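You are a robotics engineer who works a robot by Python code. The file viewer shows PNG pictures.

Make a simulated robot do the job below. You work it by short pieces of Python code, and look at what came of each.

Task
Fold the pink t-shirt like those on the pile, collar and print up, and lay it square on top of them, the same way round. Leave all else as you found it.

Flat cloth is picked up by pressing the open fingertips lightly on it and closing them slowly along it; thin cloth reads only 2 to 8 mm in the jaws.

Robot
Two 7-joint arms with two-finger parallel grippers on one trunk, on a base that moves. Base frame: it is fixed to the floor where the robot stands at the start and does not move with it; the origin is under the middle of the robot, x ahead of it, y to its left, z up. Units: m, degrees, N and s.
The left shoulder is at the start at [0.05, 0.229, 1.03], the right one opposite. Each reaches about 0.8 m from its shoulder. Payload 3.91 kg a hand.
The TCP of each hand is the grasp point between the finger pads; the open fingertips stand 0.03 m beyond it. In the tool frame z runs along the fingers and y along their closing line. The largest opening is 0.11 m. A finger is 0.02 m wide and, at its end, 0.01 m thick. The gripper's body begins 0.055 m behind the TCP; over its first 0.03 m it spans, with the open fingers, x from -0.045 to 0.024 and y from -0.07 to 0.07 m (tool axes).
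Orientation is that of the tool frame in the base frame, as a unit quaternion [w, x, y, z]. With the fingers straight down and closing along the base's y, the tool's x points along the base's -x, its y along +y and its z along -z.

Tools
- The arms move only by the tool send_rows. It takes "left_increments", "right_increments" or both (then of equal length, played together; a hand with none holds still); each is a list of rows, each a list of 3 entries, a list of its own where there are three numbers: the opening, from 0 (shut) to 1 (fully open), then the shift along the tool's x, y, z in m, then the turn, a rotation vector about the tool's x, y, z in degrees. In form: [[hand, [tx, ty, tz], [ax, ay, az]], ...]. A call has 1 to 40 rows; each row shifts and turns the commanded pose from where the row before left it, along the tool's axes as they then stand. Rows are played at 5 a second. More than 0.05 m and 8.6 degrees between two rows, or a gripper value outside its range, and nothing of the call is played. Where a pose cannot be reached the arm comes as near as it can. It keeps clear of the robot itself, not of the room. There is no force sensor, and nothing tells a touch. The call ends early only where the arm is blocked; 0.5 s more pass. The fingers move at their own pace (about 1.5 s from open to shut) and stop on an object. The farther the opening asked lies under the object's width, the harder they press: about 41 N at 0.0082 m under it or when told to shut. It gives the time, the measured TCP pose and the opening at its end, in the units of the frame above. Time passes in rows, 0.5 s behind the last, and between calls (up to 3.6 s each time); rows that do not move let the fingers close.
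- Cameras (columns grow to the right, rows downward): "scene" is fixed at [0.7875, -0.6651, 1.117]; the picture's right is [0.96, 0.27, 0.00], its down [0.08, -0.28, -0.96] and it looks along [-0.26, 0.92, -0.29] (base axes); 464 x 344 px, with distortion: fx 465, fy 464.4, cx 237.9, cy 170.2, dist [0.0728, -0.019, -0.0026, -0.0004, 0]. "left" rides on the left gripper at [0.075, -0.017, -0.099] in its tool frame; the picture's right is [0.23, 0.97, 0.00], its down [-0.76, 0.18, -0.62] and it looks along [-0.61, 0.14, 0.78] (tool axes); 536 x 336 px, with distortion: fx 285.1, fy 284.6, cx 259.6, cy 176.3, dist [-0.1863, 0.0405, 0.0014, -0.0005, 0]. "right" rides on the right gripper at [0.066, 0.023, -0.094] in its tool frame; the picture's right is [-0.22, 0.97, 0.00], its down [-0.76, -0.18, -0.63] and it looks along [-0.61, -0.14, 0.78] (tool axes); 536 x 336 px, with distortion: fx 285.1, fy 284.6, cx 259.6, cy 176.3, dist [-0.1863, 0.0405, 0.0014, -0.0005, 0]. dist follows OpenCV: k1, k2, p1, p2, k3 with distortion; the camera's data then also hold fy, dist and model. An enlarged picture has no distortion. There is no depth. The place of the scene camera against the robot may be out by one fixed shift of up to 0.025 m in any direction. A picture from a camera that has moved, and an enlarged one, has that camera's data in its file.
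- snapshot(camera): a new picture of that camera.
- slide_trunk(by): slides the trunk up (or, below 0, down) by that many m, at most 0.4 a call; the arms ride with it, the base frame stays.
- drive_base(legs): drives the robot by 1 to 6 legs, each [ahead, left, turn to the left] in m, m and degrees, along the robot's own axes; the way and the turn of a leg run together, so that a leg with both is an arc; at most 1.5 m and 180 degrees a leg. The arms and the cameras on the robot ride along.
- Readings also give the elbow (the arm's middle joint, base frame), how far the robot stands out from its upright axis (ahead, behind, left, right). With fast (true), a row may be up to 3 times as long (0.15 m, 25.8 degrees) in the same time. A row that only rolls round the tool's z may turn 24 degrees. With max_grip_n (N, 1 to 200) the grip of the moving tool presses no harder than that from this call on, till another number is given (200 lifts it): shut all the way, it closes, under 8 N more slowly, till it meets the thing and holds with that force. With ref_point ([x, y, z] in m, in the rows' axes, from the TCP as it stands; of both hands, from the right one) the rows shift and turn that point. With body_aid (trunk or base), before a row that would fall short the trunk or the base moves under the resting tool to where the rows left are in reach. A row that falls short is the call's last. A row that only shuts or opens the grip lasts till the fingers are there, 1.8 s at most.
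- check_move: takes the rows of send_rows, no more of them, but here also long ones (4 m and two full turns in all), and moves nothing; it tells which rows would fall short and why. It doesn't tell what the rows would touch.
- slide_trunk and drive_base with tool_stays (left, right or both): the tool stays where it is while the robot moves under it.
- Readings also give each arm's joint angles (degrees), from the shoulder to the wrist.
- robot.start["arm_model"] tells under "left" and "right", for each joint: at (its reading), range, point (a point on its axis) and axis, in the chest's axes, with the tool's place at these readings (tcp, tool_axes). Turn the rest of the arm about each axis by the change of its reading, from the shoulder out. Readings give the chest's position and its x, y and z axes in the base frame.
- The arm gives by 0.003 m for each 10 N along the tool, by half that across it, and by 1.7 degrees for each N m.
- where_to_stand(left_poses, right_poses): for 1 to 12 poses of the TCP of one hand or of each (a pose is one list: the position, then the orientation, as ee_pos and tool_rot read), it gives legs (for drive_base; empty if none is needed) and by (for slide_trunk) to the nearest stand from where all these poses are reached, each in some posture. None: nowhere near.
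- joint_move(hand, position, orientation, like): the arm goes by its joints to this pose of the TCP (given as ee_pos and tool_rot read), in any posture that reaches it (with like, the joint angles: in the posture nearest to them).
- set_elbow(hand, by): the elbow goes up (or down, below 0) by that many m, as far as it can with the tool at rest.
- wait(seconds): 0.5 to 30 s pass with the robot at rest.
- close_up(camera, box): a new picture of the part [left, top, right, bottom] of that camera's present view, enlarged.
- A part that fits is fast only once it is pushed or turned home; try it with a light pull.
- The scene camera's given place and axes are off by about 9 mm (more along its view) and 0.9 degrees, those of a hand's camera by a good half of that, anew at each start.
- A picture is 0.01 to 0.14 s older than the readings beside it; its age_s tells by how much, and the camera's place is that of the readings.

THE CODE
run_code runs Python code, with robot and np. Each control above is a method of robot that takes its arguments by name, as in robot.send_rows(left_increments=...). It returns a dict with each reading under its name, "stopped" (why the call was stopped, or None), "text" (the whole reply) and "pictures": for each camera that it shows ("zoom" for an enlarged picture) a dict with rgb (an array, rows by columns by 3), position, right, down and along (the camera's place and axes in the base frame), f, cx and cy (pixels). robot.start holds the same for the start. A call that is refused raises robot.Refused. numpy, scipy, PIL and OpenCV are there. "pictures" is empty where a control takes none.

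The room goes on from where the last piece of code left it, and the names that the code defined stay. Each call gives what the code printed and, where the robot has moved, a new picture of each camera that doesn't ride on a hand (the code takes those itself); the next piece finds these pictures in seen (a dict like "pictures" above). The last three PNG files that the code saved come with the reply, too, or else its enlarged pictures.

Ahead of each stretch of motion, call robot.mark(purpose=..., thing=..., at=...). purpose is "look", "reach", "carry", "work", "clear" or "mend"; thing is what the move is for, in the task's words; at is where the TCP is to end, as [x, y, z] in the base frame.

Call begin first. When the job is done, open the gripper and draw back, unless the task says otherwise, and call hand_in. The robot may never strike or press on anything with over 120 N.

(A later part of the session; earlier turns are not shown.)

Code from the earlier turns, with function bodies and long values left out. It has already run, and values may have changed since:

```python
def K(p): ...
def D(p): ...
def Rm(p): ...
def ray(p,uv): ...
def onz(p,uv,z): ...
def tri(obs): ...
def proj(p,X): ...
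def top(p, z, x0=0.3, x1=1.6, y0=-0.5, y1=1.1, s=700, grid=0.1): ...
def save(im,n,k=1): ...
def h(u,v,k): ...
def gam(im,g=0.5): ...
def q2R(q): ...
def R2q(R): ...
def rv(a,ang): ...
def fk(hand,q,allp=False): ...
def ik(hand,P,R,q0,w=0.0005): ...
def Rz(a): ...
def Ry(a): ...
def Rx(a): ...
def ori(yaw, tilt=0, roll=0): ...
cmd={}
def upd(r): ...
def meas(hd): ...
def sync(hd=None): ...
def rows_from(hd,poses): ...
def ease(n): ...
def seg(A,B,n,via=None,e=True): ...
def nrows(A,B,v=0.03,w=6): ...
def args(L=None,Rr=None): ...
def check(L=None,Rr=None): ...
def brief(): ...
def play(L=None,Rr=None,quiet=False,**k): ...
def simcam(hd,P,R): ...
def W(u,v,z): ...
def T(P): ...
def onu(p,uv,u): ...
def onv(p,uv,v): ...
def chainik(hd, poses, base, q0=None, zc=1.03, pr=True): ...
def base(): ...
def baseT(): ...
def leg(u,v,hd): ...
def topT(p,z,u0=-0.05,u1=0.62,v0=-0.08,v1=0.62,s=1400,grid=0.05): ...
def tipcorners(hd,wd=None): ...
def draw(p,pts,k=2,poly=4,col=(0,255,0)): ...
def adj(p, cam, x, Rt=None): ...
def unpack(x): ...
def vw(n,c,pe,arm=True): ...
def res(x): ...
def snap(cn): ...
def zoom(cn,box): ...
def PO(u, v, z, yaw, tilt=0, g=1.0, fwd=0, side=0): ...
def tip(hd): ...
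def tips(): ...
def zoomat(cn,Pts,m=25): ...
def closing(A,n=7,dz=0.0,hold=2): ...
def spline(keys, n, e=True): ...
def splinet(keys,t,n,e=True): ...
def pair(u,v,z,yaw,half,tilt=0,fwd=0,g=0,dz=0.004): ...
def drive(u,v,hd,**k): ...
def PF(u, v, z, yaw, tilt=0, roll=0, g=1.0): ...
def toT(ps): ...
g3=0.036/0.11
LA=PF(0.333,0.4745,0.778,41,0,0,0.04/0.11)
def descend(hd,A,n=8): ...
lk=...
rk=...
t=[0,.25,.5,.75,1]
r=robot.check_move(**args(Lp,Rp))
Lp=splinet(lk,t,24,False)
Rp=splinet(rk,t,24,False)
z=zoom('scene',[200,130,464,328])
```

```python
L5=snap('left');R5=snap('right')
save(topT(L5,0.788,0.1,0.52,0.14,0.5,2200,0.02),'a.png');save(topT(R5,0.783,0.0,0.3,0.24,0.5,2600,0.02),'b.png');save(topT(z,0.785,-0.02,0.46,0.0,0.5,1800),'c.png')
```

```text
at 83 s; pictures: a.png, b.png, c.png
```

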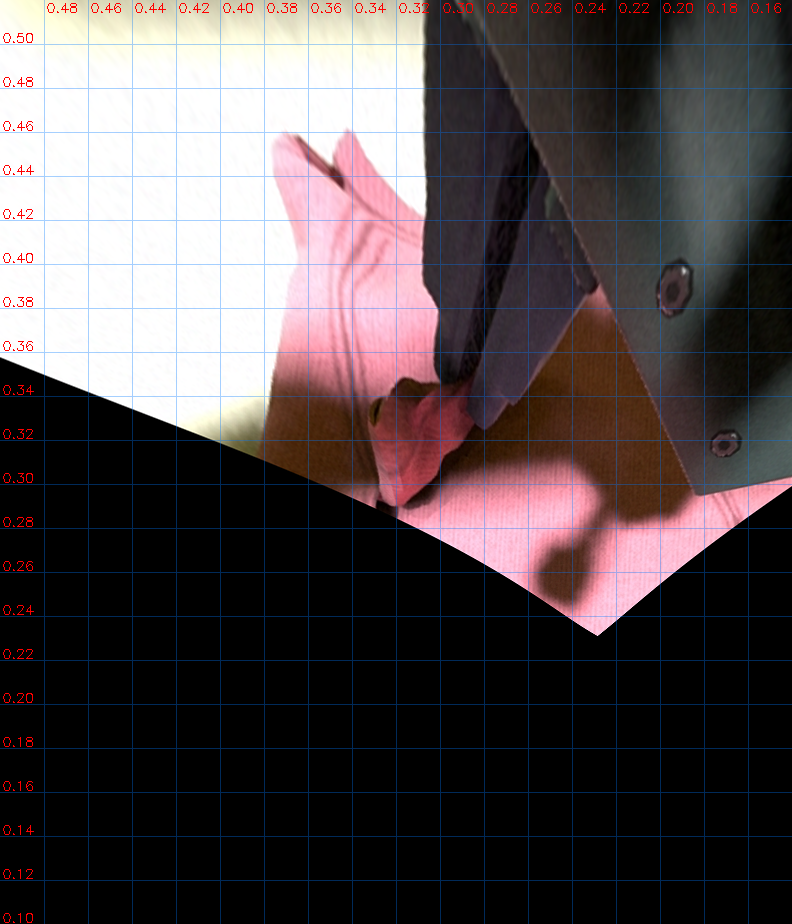

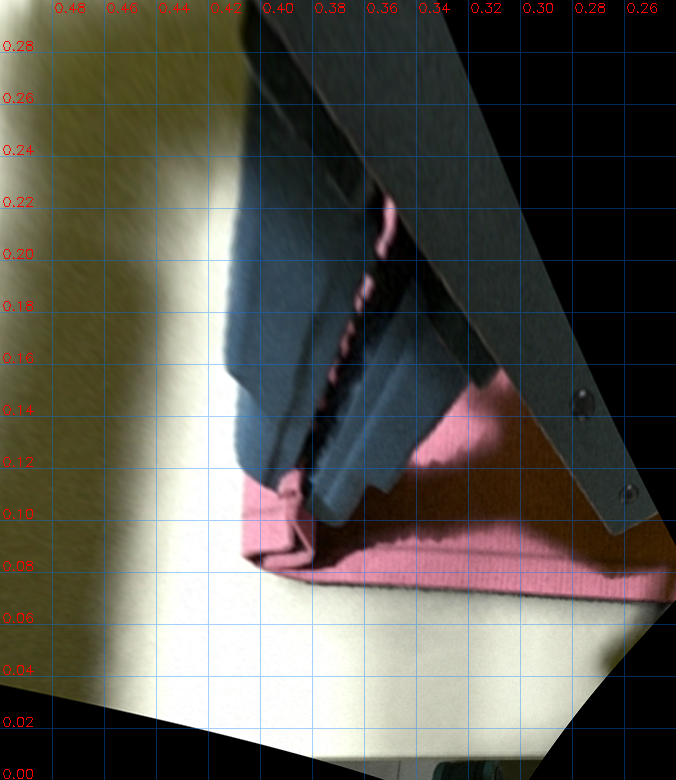

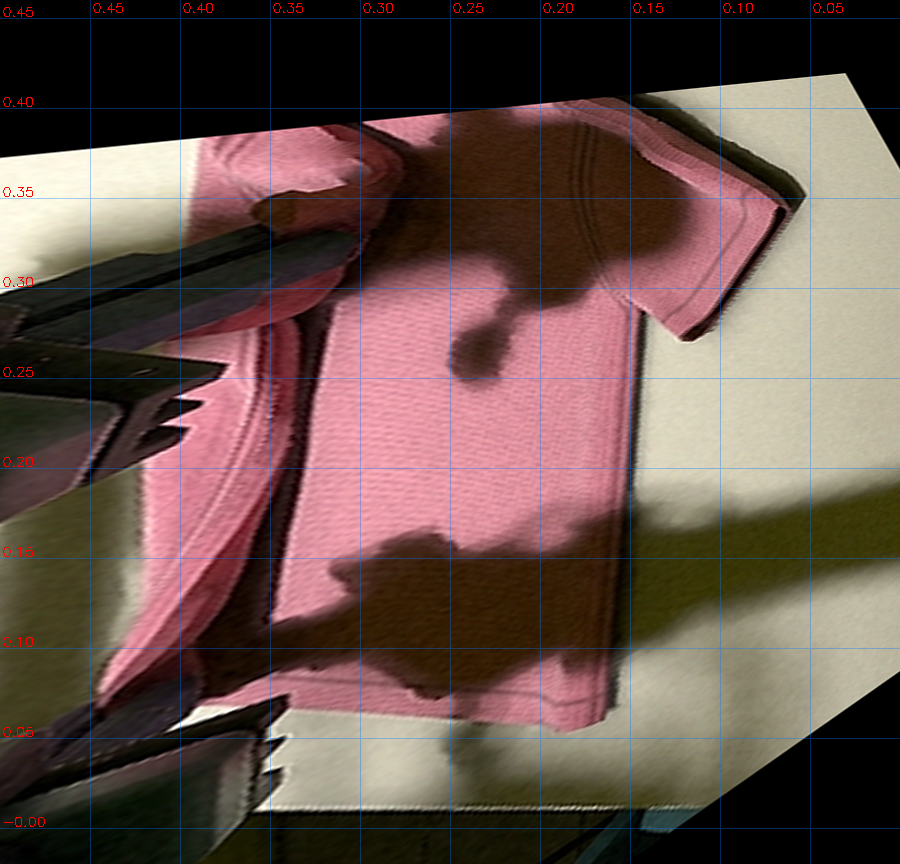

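```python
lk=[cmd['left'],PF(0.331,0.283,0.799,-35,3,34,0),PF(0.330,0.281,0.801,-35,3,34,0.2),PF(0.322,0.269,0.812,-35,3,34,0.32),PF(0.305,0.255,0.85,-30,3,26,0.33),PF(0.29,0.255,0.88,-22,3,15,0.33)]
rk=[cmd['right'],PF(0.099,0.357,0.803,-3,0,52,0)]
Lp=splinet(lk,[0,.2,.4,.6,.8,1],12,False);Rp=seg(rk[0],rk[1],4);Rp+= [Rp[-1]]*8
robot.mark(purpose='clear',thing='the left sleeve of the pink t-shirt',at=list(Lp[-1][0]))
play(Lp,Rp);tips()
save(snap('left')['rgb'],'a.png',2);save(snap('right')['rgb'],'b.png',2)
z=zoom('scene',[200,130,464,328]);save(gam(z['rgb'],0.75),'c.png',3)
```

```text
left [0.8407 0.066  0.9078] err [-0.0005 -0.     -0.0011] ang 0.4 w 0.036 [108.1, -1.8, -102.9, 73.9, 99.3, -92.8, 50.5] elbow [0.772, 0.329, 1.122]
right [0.6812 0.1981 0.8211] err [-0.0005  0.0014 -0.0004] ang 0.4 w 0.0032 [85.1, 35.4, -106.0, 132.1, 55.8, -29.0, 113.5] elbow [0.5832, -0.233, 1.0017]
t 86.3 base [0.3869, 0.2277, -15.3] chest [0.3864, 0.2283, 1.0299]
tips [0.2895 0.255  0.8789] 0.036 [0.098  0.3581 0.8025] 0.0032
at 86 s; pictures: scene, a.png, b.png, c.png
```

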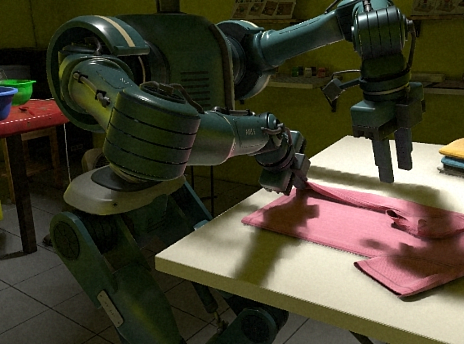

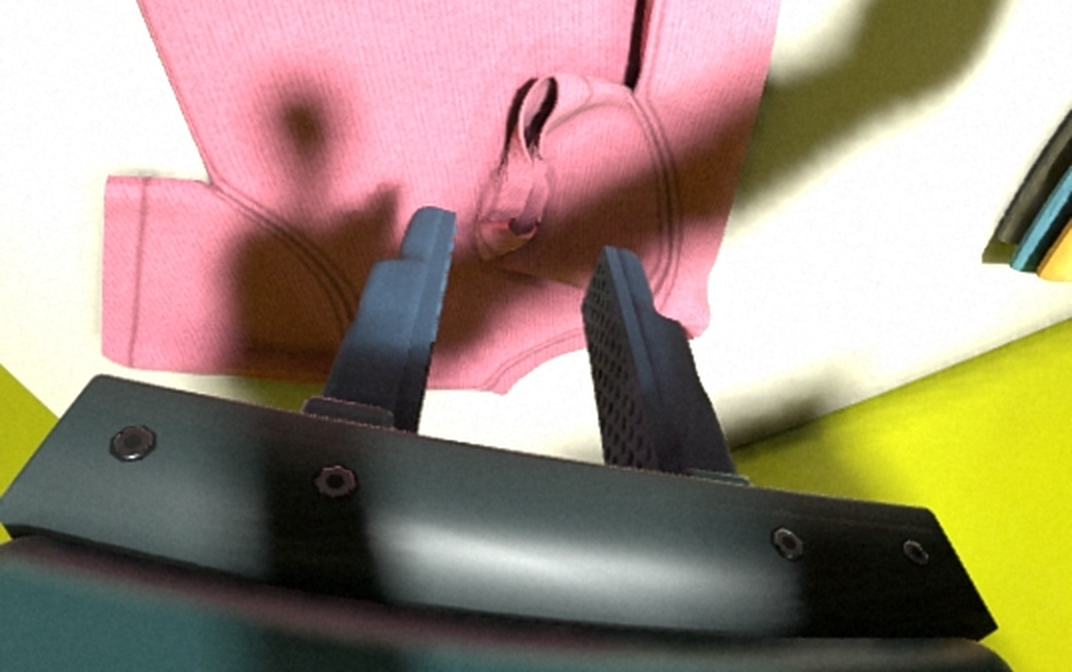

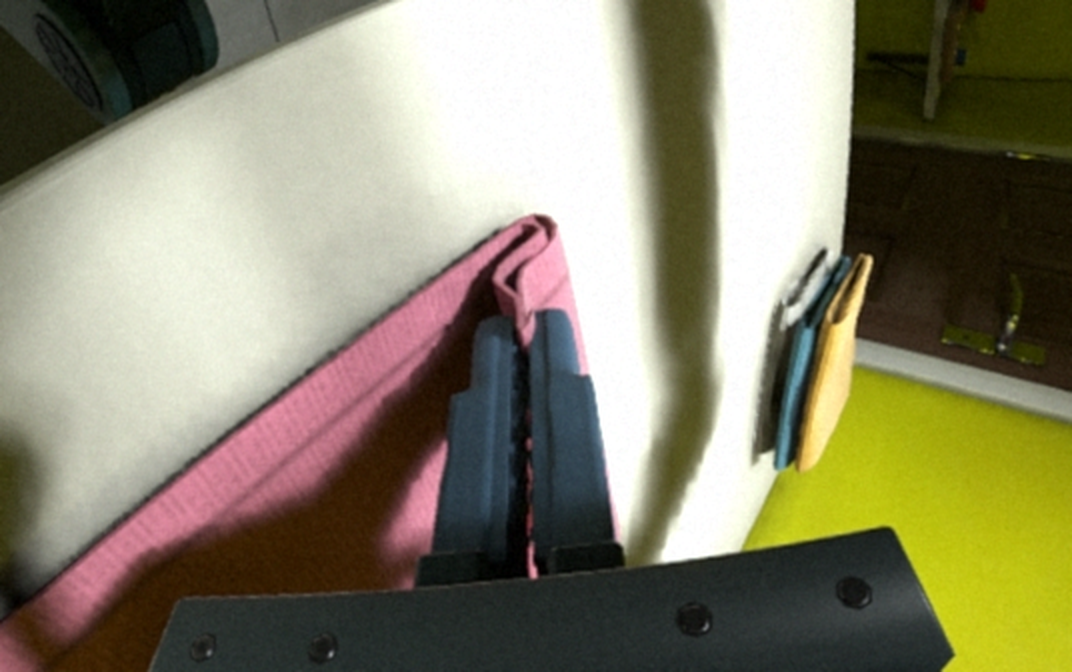

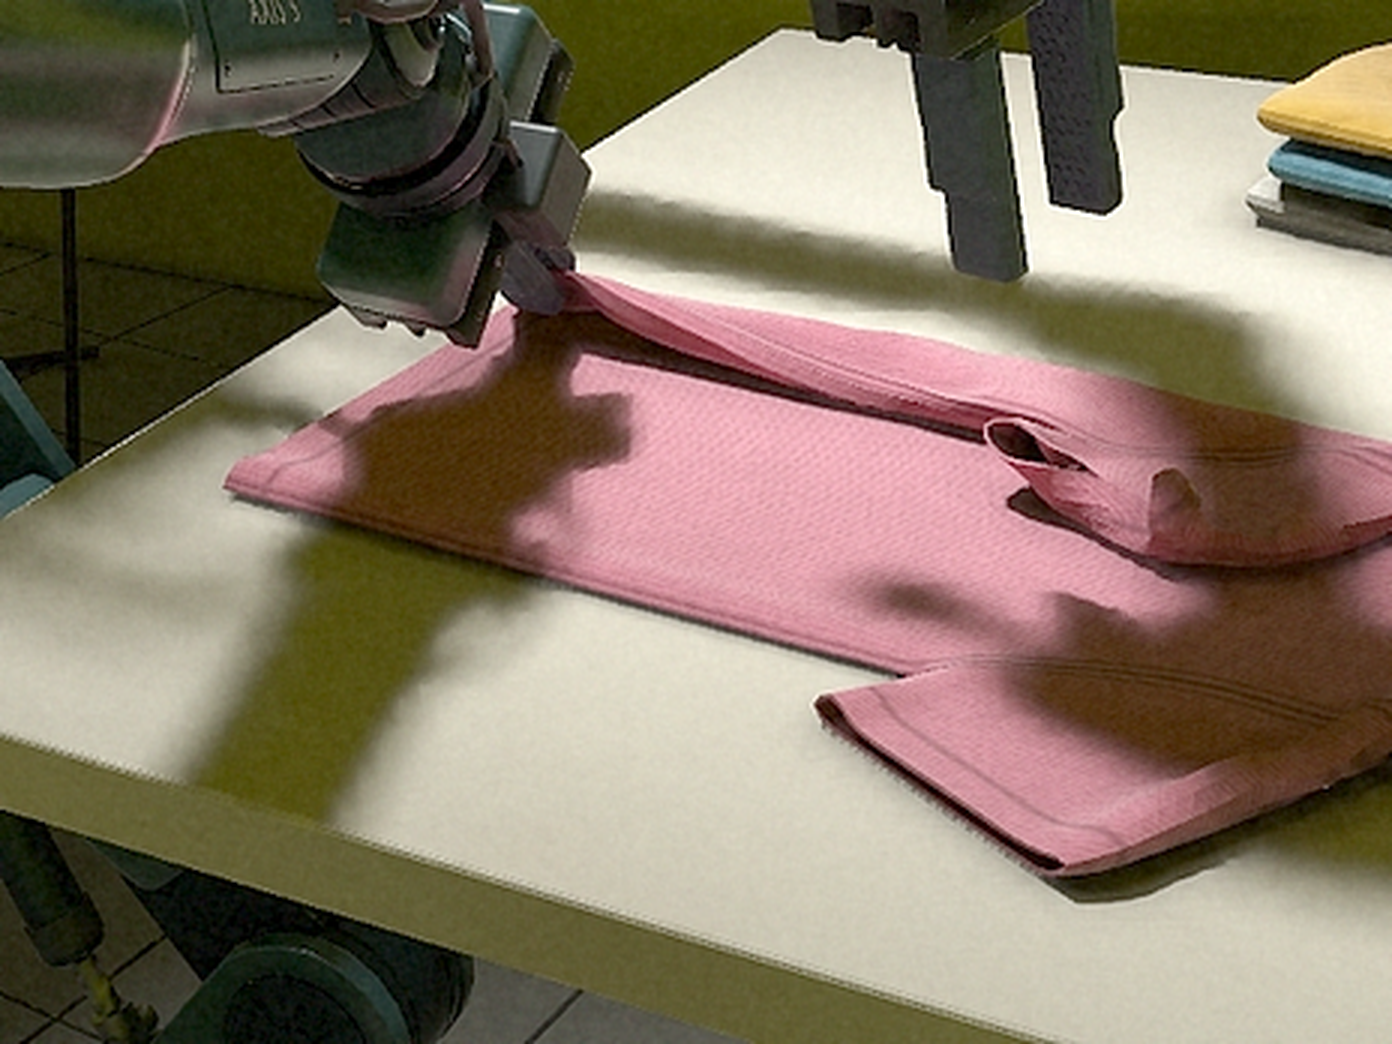

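```python
rk=[cmd['right'],PF(0.099,0.356,0.803,-3,0,52,0.1),PF(0.099,0.352,0.808,-3,0,52,0.24),PF(0.099,0.335,0.815,-3,0,52,0.3),PF(0.10,0.305,0.835,-3,0,45,0.33),PF(0.11,0.27,0.87,-3,0,28,0.33)]
Rp=splinet(rk,[0,.15,.35,.55,.78,1],12,False)
robot.mark(purpose='clear',thing='the left hem corner of the pink t-shirt',at=list(Rp[-1][0]))
play(None,Rp);tips()
save(snap('left')['rgb'],'a.png',2);save(snap('right')['rgb'],'b.png',2)
z=zoom('scene',[200,130,464,328]);save(gam(z['rgb'],0.75),'c.png',3)
```

```text
left [0.8406 0.066  0.9078] err [-0.0006 -0.     -0.0011] ang 0.5 w 0.036 [108.1, -1.8, -102.9, 73.9, 99.3, -92.7, 50.5] elbow [0.772, 0.329, 1.122]
right [0.6722 0.1205 0.8968] err [-0.0006  0.0016  0.0003] ang 0.3 w 0.036 [115.1, 39.0, -107.3, 133.7, 102.0, -48.5, 93.5] elbow [0.5491, -0.2411, 1.1321]
t 94.2 base [0.3869, 0.2278, -15.3] chest [0.3864, 0.2283, 1.0301]
tips [0.2895 0.255  0.8789] 0.036 [0.1089 0.2712 0.8702] 0.036
at 94 s; pictures: scene, a.png, b.png, c.png
```

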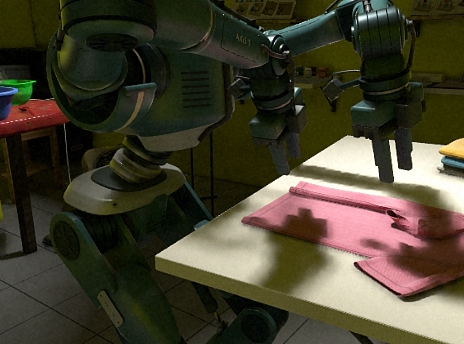

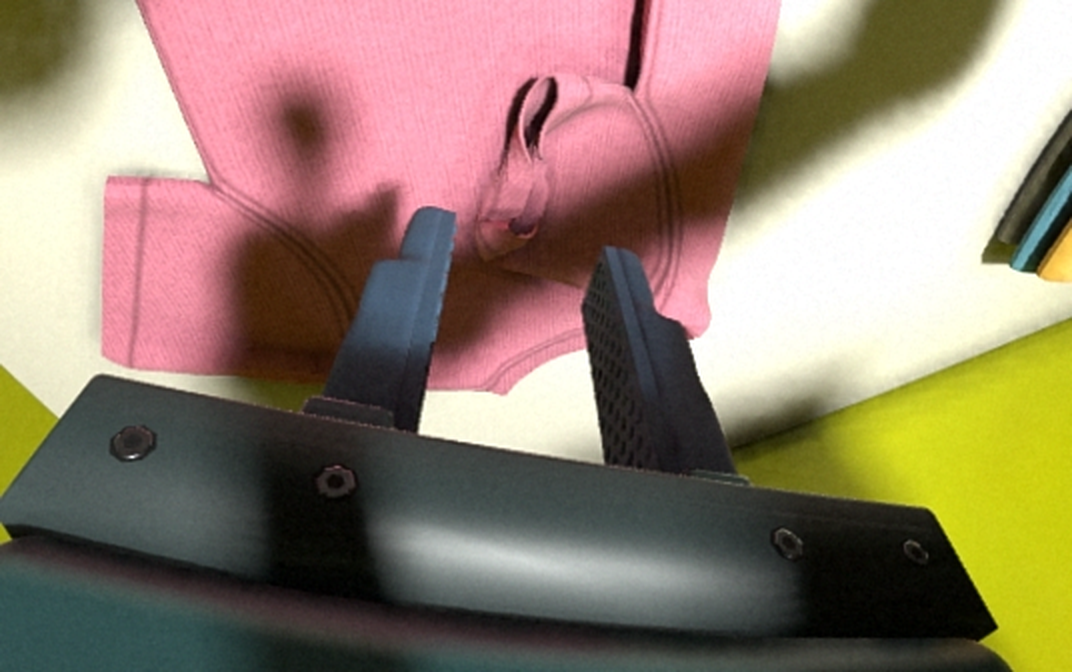

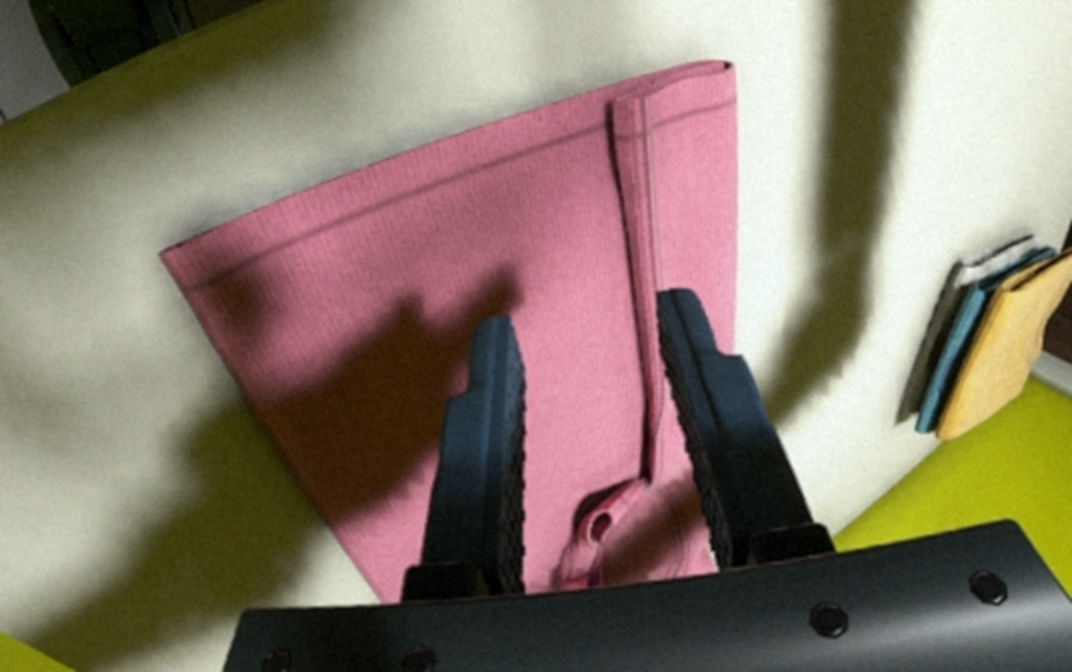

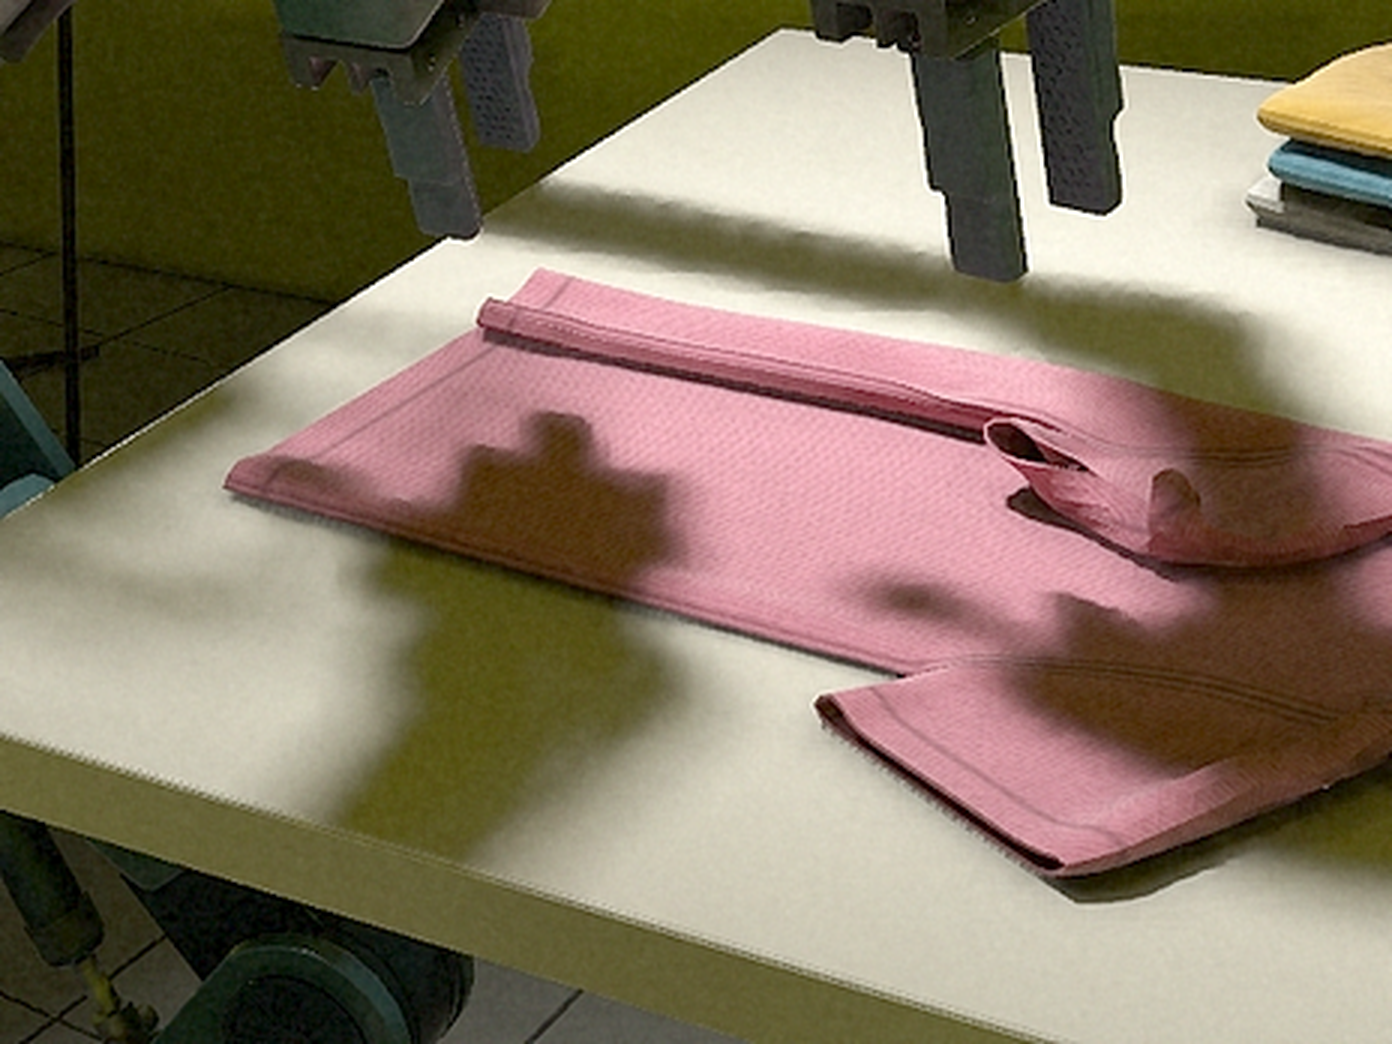

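```python
L6=snap('left');R6=snap('right')
zl=zoom('left',[215,15,375,150]);zs=zoom('scene',[375,195,464,255])
save(np.vstack([zl['rgb'][:,:464],zs['rgb']]),'a.png',1.8)
save(topT(L6,0.784,0.18,0.5,0.03,0.43,2400,0.02),'b.png');save(topT(R6,0.784,0.02,0.34,0.08,0.44,2400,0.02),'c.png')
```

```text
at 94 s; pictures: a.png, b.png, c.png
```

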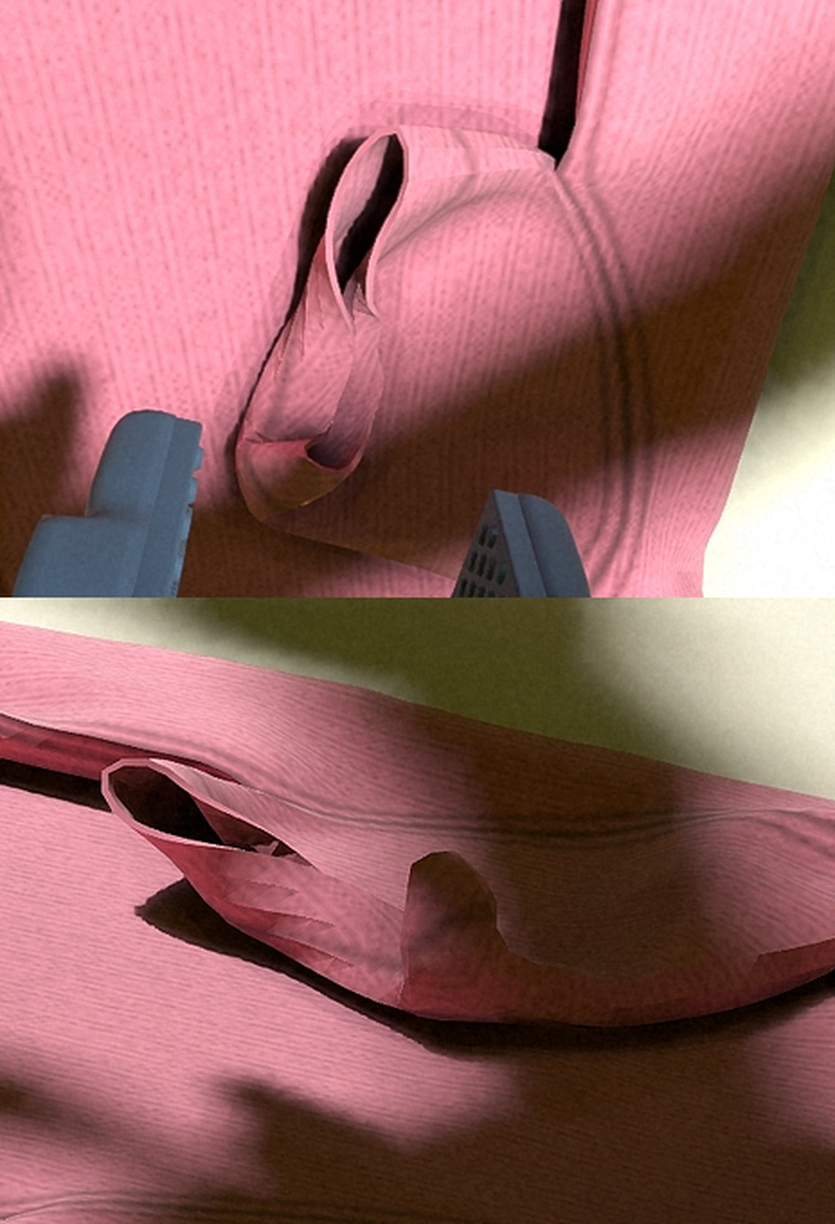

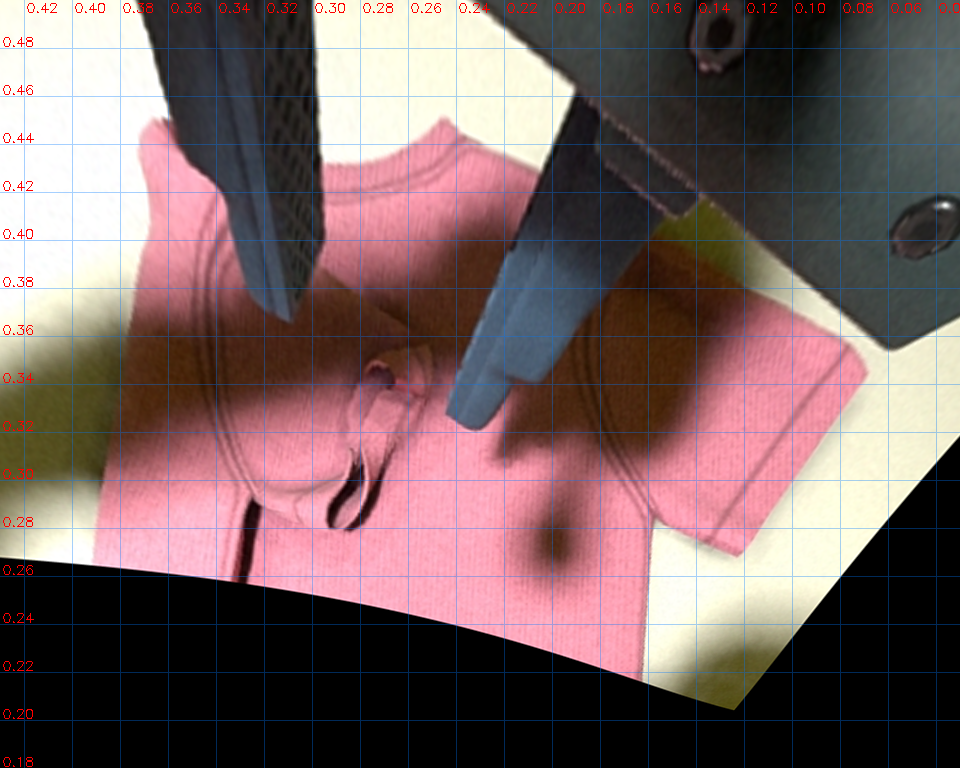

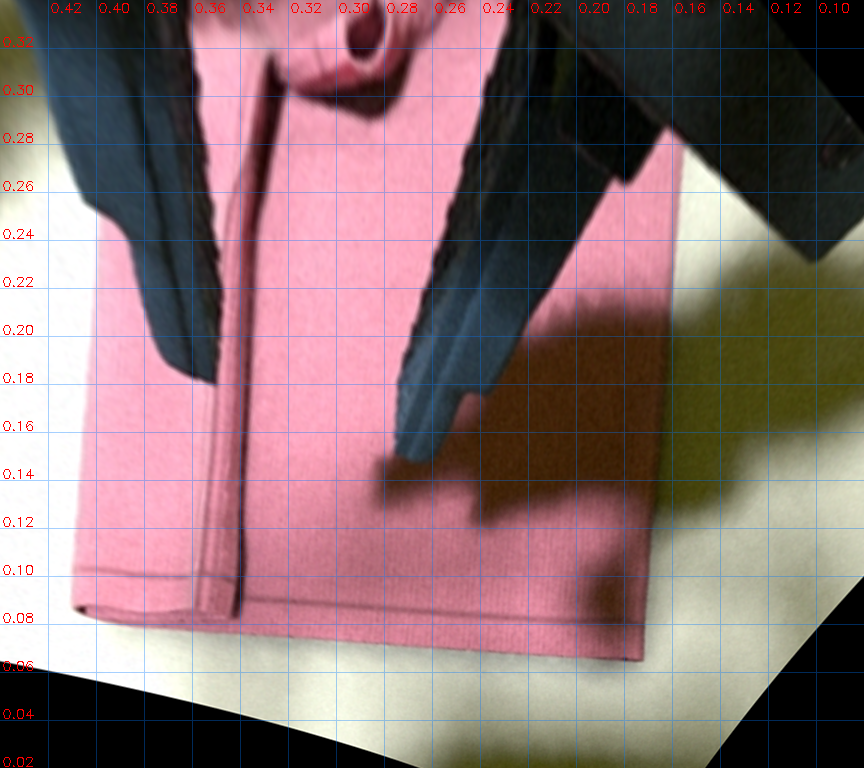

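```python
lk=[cmd['left'],PF(0.325,0.31,0.85,15,0,5,0.33),PF(0.349,0.328,0.80,45,0,0,0.33),PF(0.328,0.288,0.789,48,0,0,0.33),PF(0.298,0.238,0.787,48,0,0,0.33),PF(0.27,0.21,0.83,40,0,0,0.33),PF(0.2,0.2,0.86,20,0,0,0.33),PF(0.095,0.187,0.85,-4,0,0,g3)]
rk=[cmd['right'],PF(0.13,0.15,0.88,-10,0,12,0.35),PF(0.17,0.06,0.88,-20,0,0,0.36),PF(0.20,0.02,0.88,-25,0,0,0.36),PF(0.23,0.0,0.88,-30,0,0,0.36),PF(0.27,0.01,0.875,-32,0,0,0.36),PF(0.31,0.05,0.87,-34,0,0,0.36),PF(0.33,0.10,0.85,-34,0,0,0.04/0.11)]
t=[0,.16,.32,.44,.58,.70,.83,1]
Lp=splinet(lk,t,40,False);Rp=splinet(rk,t,40,False)
ql=chainik('left',toT(Lp[3::4]),baseT());qr=chainik('right',toT(Rp[3::4]),baseT())
check(Lp,Rp)
```

```text
left [0.313 0.291 0.893] e 0.000 0.0 [ 105.    5. -103.   71.  103.  -91.   65.] elbow [0.16 0.52 1.11] wrist [0.31 0.26 1.08]
left [0.334 0.315 0.868] e 0.000 0.0 [ 102.    9. -104.   68.  105.  -87.   80.] elbow [0.16 0.54 1.09] wrist [0.34 0.3  1.06]
left [0.348 0.328 0.834] e 0.000 0.0 [  99.   11. -106.   68.  103.  -81.   96.] elbow [0.16 0.56 1.07] wrist [0.35 0.33 1.02]
left [0.337 0.304 0.821] e 0.000 0.0 [  98.    9. -107.   69.  103.  -78.  105.] elbow [0.16 0.54 1.07] wrist [0.34 0.3  1.01]
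left [0.316 0.266 0.818] e 0.000 0.0 [  98.    4. -107.   70.  103.  -78.  111.] elbow [0.16 0.52 1.07] wrist [0.32 0.27 1.01]
left [0.294 0.232 0.819] e 0.000 0.0 [  98.    0. -106.   70.  103.  -78.  114.] elbow [0.16 0.5  1.07] wrist [0.29 0.23 1.01]
left [0.27 0.21 0.86] e 0.000 0.0 [ 102.   -1. -103.   73.  105.  -81.  112.] elbow [0.16 0.49 1.09] wrist [0.27 0.21 1.05]
left [0.218 0.202 0.887] e 0.000 0.0 [105.   0. -99.  84. 106. -83. 106.] elbow [0.16 0.49 1.11] wrist [0.22 0.2  1.08]
left [0.159 0.195 0.889] e 0.000 0.0 [106.  -0. -97.  94. 106. -82. 103.] elbow [0.15 0.49 1.11] wrist [0.16 0.19 1.08]
left [0.095 0.187 0.88 ] e 0.000 0.0 [106.  -3. -95. 104. 104. -81. 101.] elbow [0.15 0.48 1.11] wrist [0.09 0.19 1.07]
right [0.12  0.183 0.907] e 0.000 0.0 [ 120.   49. -109.  134.  108.  -62.   87.] elbow [ 0.04 -0.16  1.13] wrist [0.11 0.12 1.09]
right [0.137 0.12  0.91 ] e 0.000 0.0 [ 124.   55. -112.  131.  109.  -73.   84.] elbow [ 0.02 -0.19  1.13] wrist [0.13 0.09 1.1 ]
right [0.165 0.069 0.91 ] e 0.000 0.0 [ 125.   57. -116.  125.  108.  -82.   81.] elbow [ 0.01 -0.19  1.13] wrist [0.16 0.06 1.1 ]
right [0.19 0.03 0.91] e 0.000 0.0 [ 125.   59. -118.  119.  107.  -85.   77.] elbow [-0.   -0.2   1.12] wrist [0.19 0.03 1.1 ]
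right [0.213 0.007 0.91 ] e 0.000 0.0 [ 125.   60. -119.  113.  106.  -85.   75.] elbow [-0.   -0.2   1.12] wrist [0.21 0.01 1.1 ]
right [0.235 0.001 0.91 ] e 0.000 0.0 [ 123.   58. -119.  108.  106.  -85.   75.] elbow [ 0.01 -0.2   1.12] wrist [0.24 0.   1.1 ]
right [0.27  0.01  0.905] e 0.000 0.0 [ 120.   52. -118.  100.  107.  -83.   74.] elbow [ 0.04 -0.18  1.12] wrist [0.27 0.01 1.1 ]
right [0.303 0.04  0.901] e 0.000 0.0 [ 117.   44. -117.   92.  109.  -82.   75.] elbow [ 0.07 -0.14  1.13] wrist [0.3  0.04 1.09]
right [0.322 0.071 0.894] e 0.000 0.0 [ 114.   37. -116.   87.  110.  -81.   77.] elbow [ 0.09 -0.12  1.13] wrist [0.32 0.07 1.08]
right [0.33 0.1  0.88] e 0.000 0.0 [ 112.   33. -116.   84.  110.  -79.   79.] elbow [ 0.11 -0.1   1.12] wrist [0.33 0.1  1.07]
left_increments 40 max step 0.016936522846799133 6.077237709097081
right_increments 40 max step 0.019671251980049514 2.7273618978567304
every row is in reach
at 94 s; pictures: scene
```

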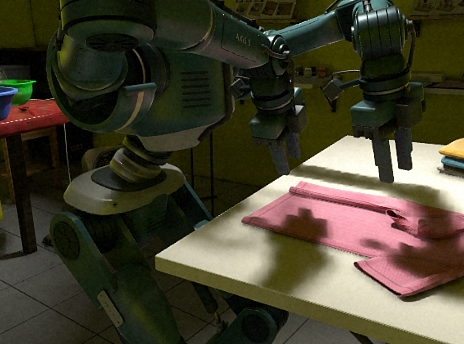

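```python
robot.mark(purpose='work',thing='smooth the left cuff of the pink t-shirt',at=list(Lp[27][0]))
play(Lp[:28],Rp[:28]);tips()
save(snap('left')['rgb'],'a.png',2)
z=zoom('scene',[200,130,464,328]);save(gam(z['rgb'],0.75),'c.png',3)
```

```text
left [0.8157 0.034  0.8594] err [-0.0005  0.001  -0.0006] ang 0.3 w 0.036 [101.5, -1.3, -102.3, 72.7, 105.1, -81.8, 112.0] elbow [0.7811, 0.3299, 1.088]
right [ 0.7635 -0.1594  0.9045] err [-0.0009  0.0008 -0.0005] ang 0.1 w 0.0381 [119.9, 51.8, -118.4, 99.9, 107.0, -83.0, 74.1] elbow [0.4891, -0.279, 1.1251]
t 100.4 base [0.3869, 0.2277, -15.3] chest [0.3864, 0.2282, 1.0306]
tips [0.2692 0.2109 0.8294] 0.036 [0.269  0.0106 0.8745] 0.0381
at 100 s; pictures: scene, a.png, c.png
```

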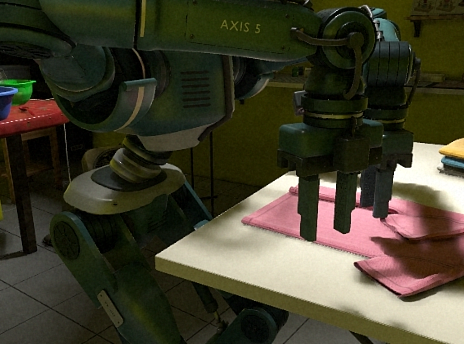

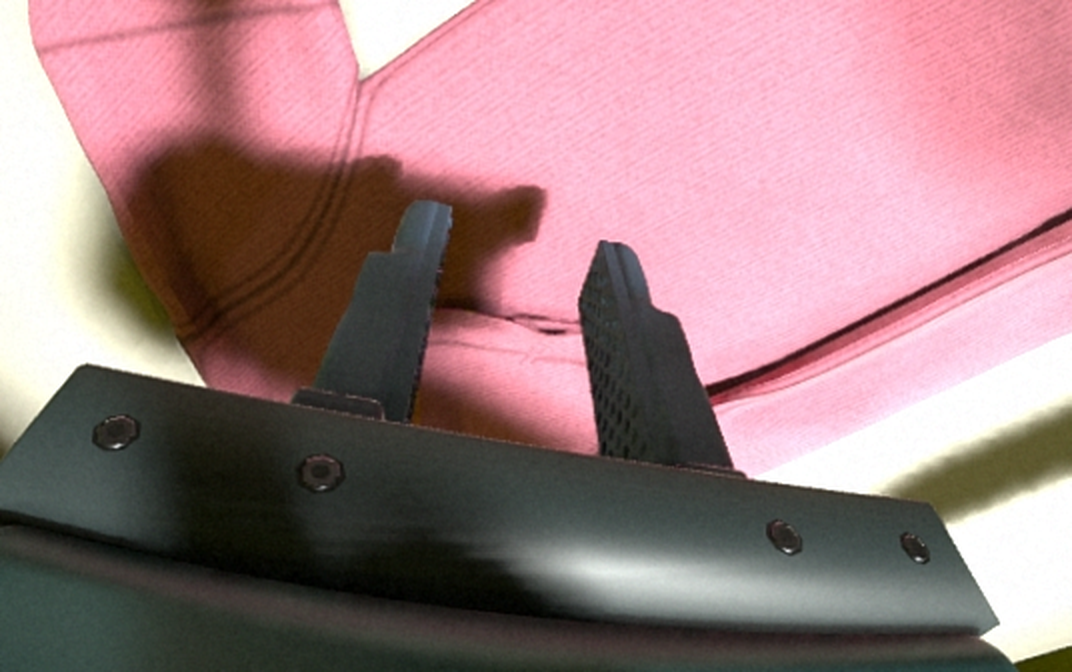

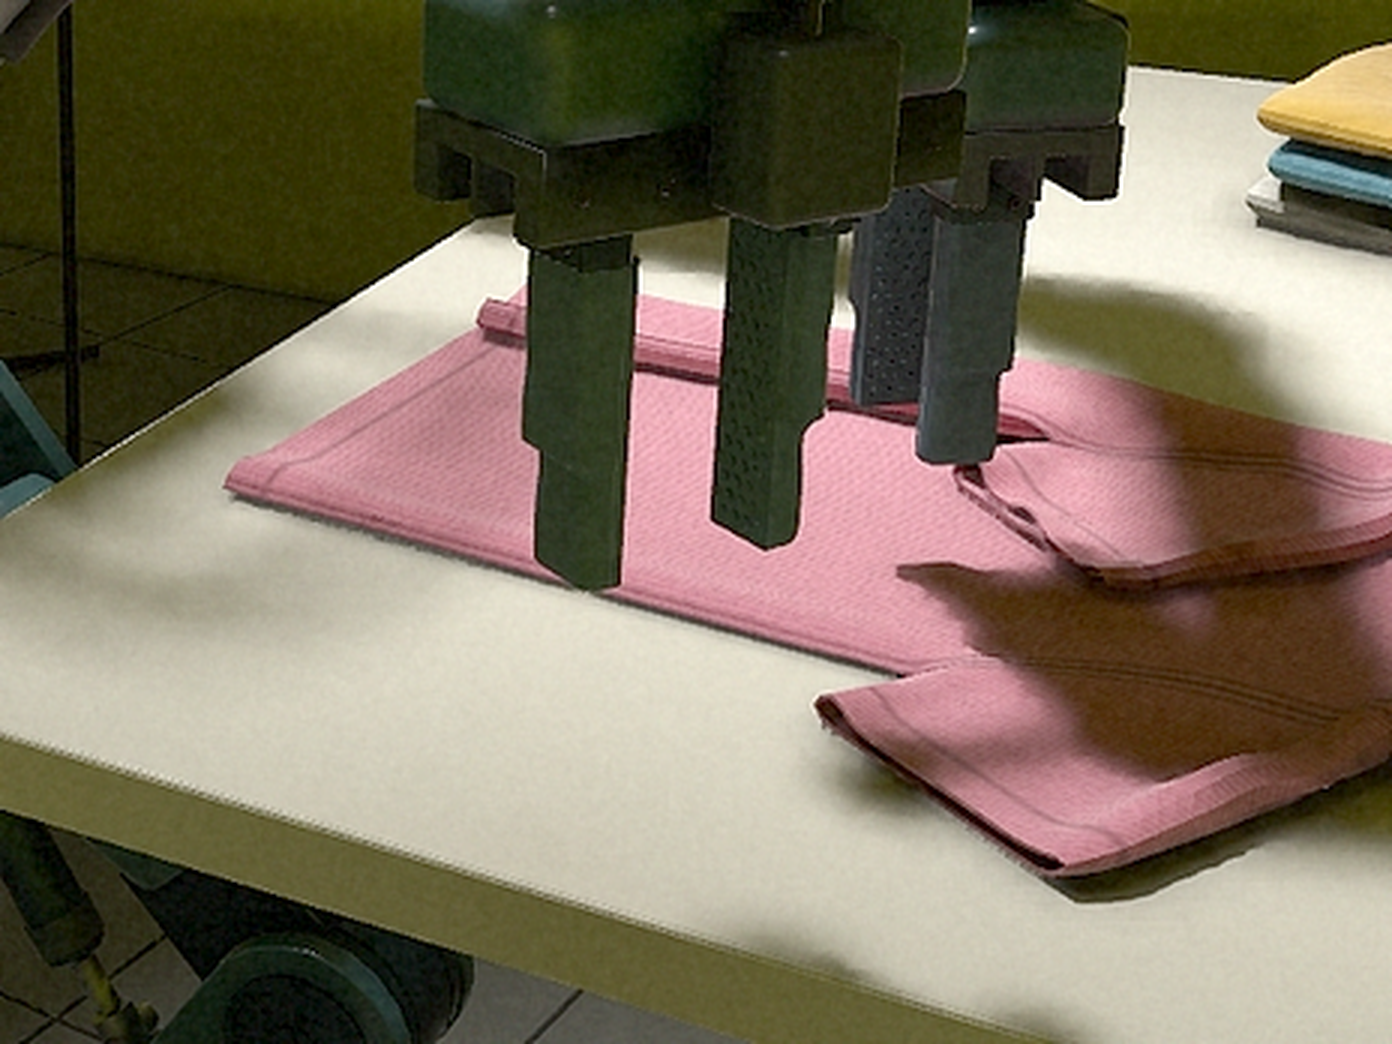

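```python
robot.mark(purpose='reach',thing='the right sleeve and hem corner of the pink t-shirt',at=list(Rp[-1][0]))
play(Lp[28:],Rp[28:]);tips()
L7=snap('left');R7=snap('right')
save(topT(L7,0.784,0.02,0.42,0.06,0.44,2300,0.02),'a.png');save(topT(R7,0.784,0.2,0.5,0.02,0.42,2400,0.02),'b.png');save(R7['rgb'],'c.png',2)
```

```text
left [0.6401 0.0566 0.8794] err [-0.0011  0.0006 -0.0006] ang 0.4 w 0.036 [106.3, -2.9, -95.3, 103.9, 104.3, -80.4, 101.4] elbow [0.7719, 0.3228, 1.1138]
right [ 0.8448 -0.088   0.8795] err [-0.0008  0.0008 -0.0005] ang 0.3 w 0.0392 [111.6, 32.4, -115.9, 83.9, 109.8, -79.1, 79.0] elbow [0.5799, -0.2189, 1.1211]
t 103.3 base [0.3869, 0.2277, -15.3] chest [0.3864, 0.2283, 1.0297]
tips [0.094  0.1872 0.8494] 0.036 [0.3289 0.1005 0.8495] 0.0392
at 103 s; pictures: scene, a.png, b.png, c.png
```

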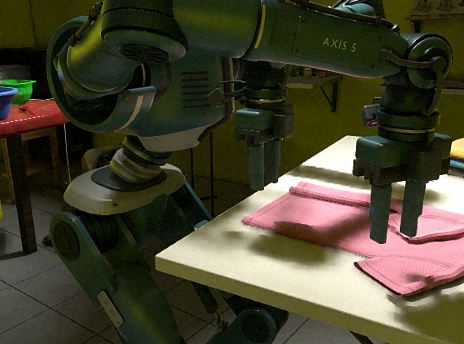

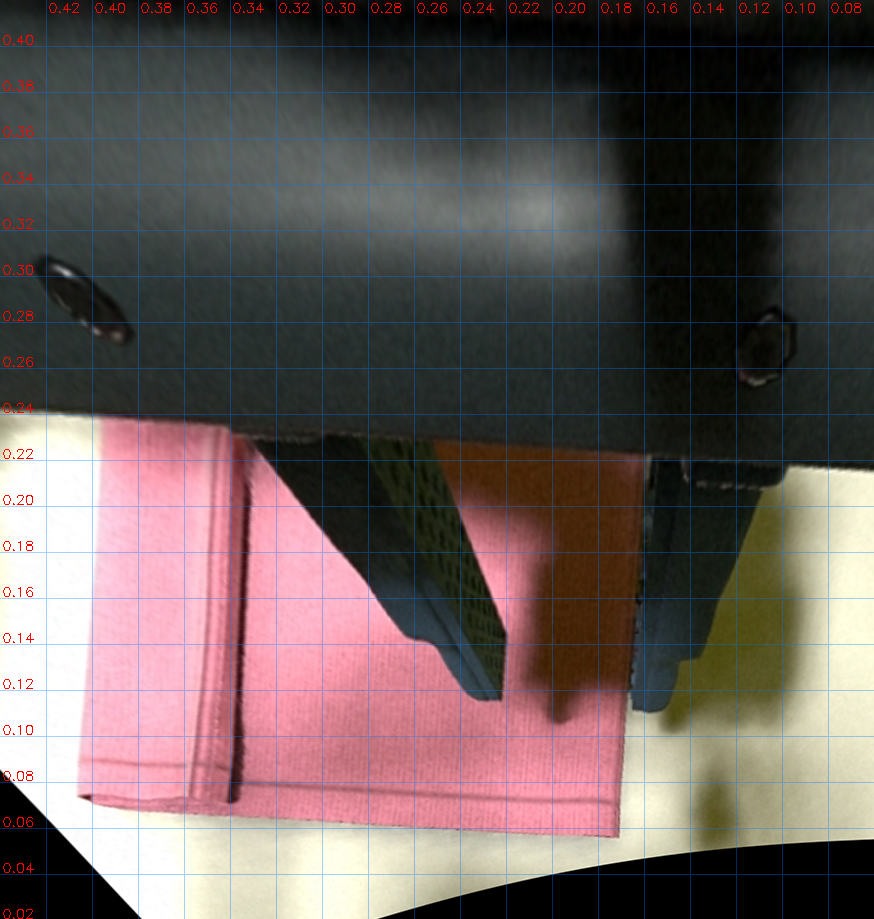

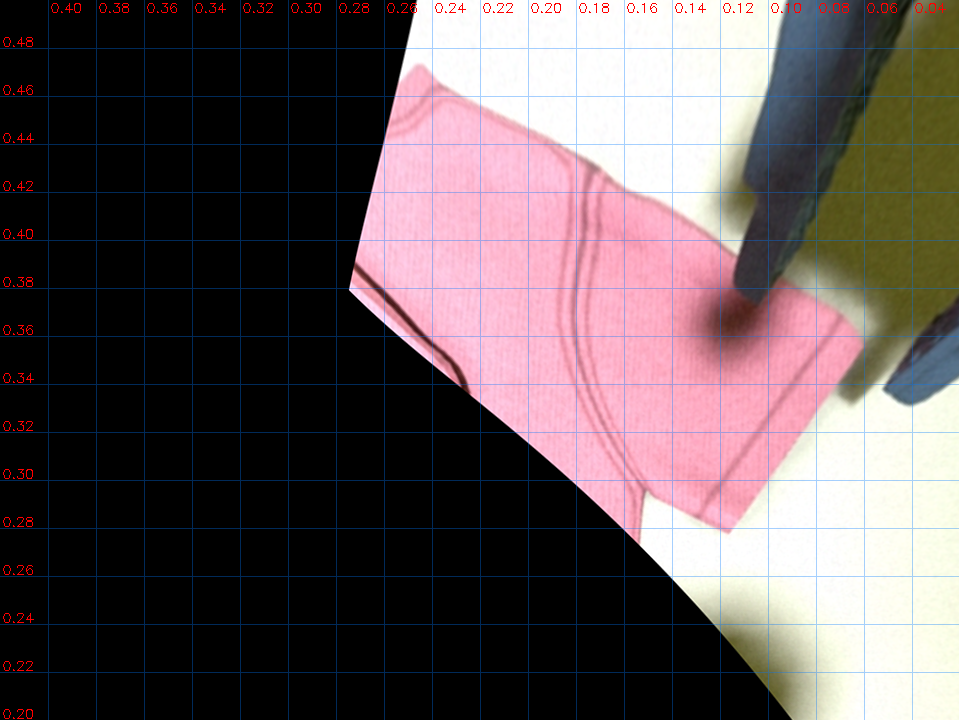

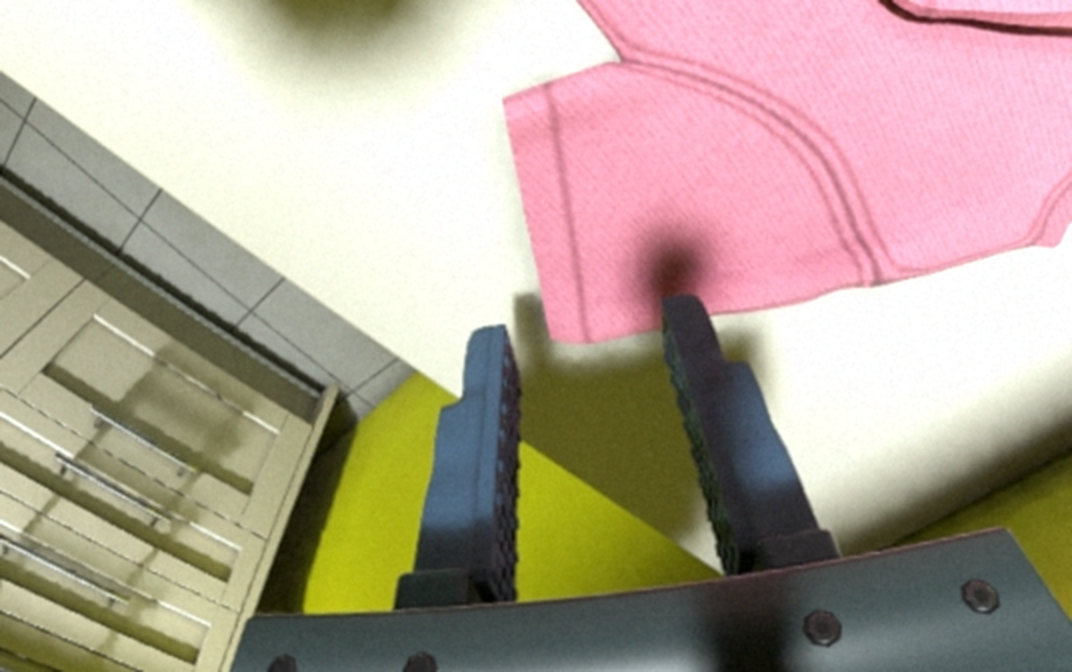

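```python
LA=PF(0.076,0.1855,0.778,-4,0,0,g3);RA=PF(0.333,0.097,0.7825,-36,0,0,g3)
robot.mark(purpose='reach',thing='the right sleeve and hem corner of the pink t-shirt',at=list(RA[0]))
play(descend('left',LA,7),descend('right',RA,7));tips()
save(draw(snap('left'),tipcorners('left')),'a.png');save(draw(snap('right'),tipcorners('right')),'b.png')
```

```text
left [0.6218 0.0608 0.8101] err [-0.0006  0.0013  0.0021] ang 0.4 w 0.036 [101.0, -6.0, -103.2, 106.4, 96.7, -73.6, 106.2] elbow [0.7721, 0.3059, 1.0829]
right [ 0.8475 -0.0913  0.8173] err [-0.0003  0.0012  0.0048] ang 0.4 w 0.036 [105.7, 32.0, -118.7, 83.7, 106.0, -71.7, 81.4] elbow [0.589, -0.2202, 1.094]
t 105.3 base [0.3869, 0.2277, -15.3] chest [0.3856, 0.2288, 1.0295]
tips [0.0752 0.1867 0.7801] 0.036 [0.3326 0.0981 0.7873] 0.036
at 105 s; pictures: scene, a.png, b.png
```

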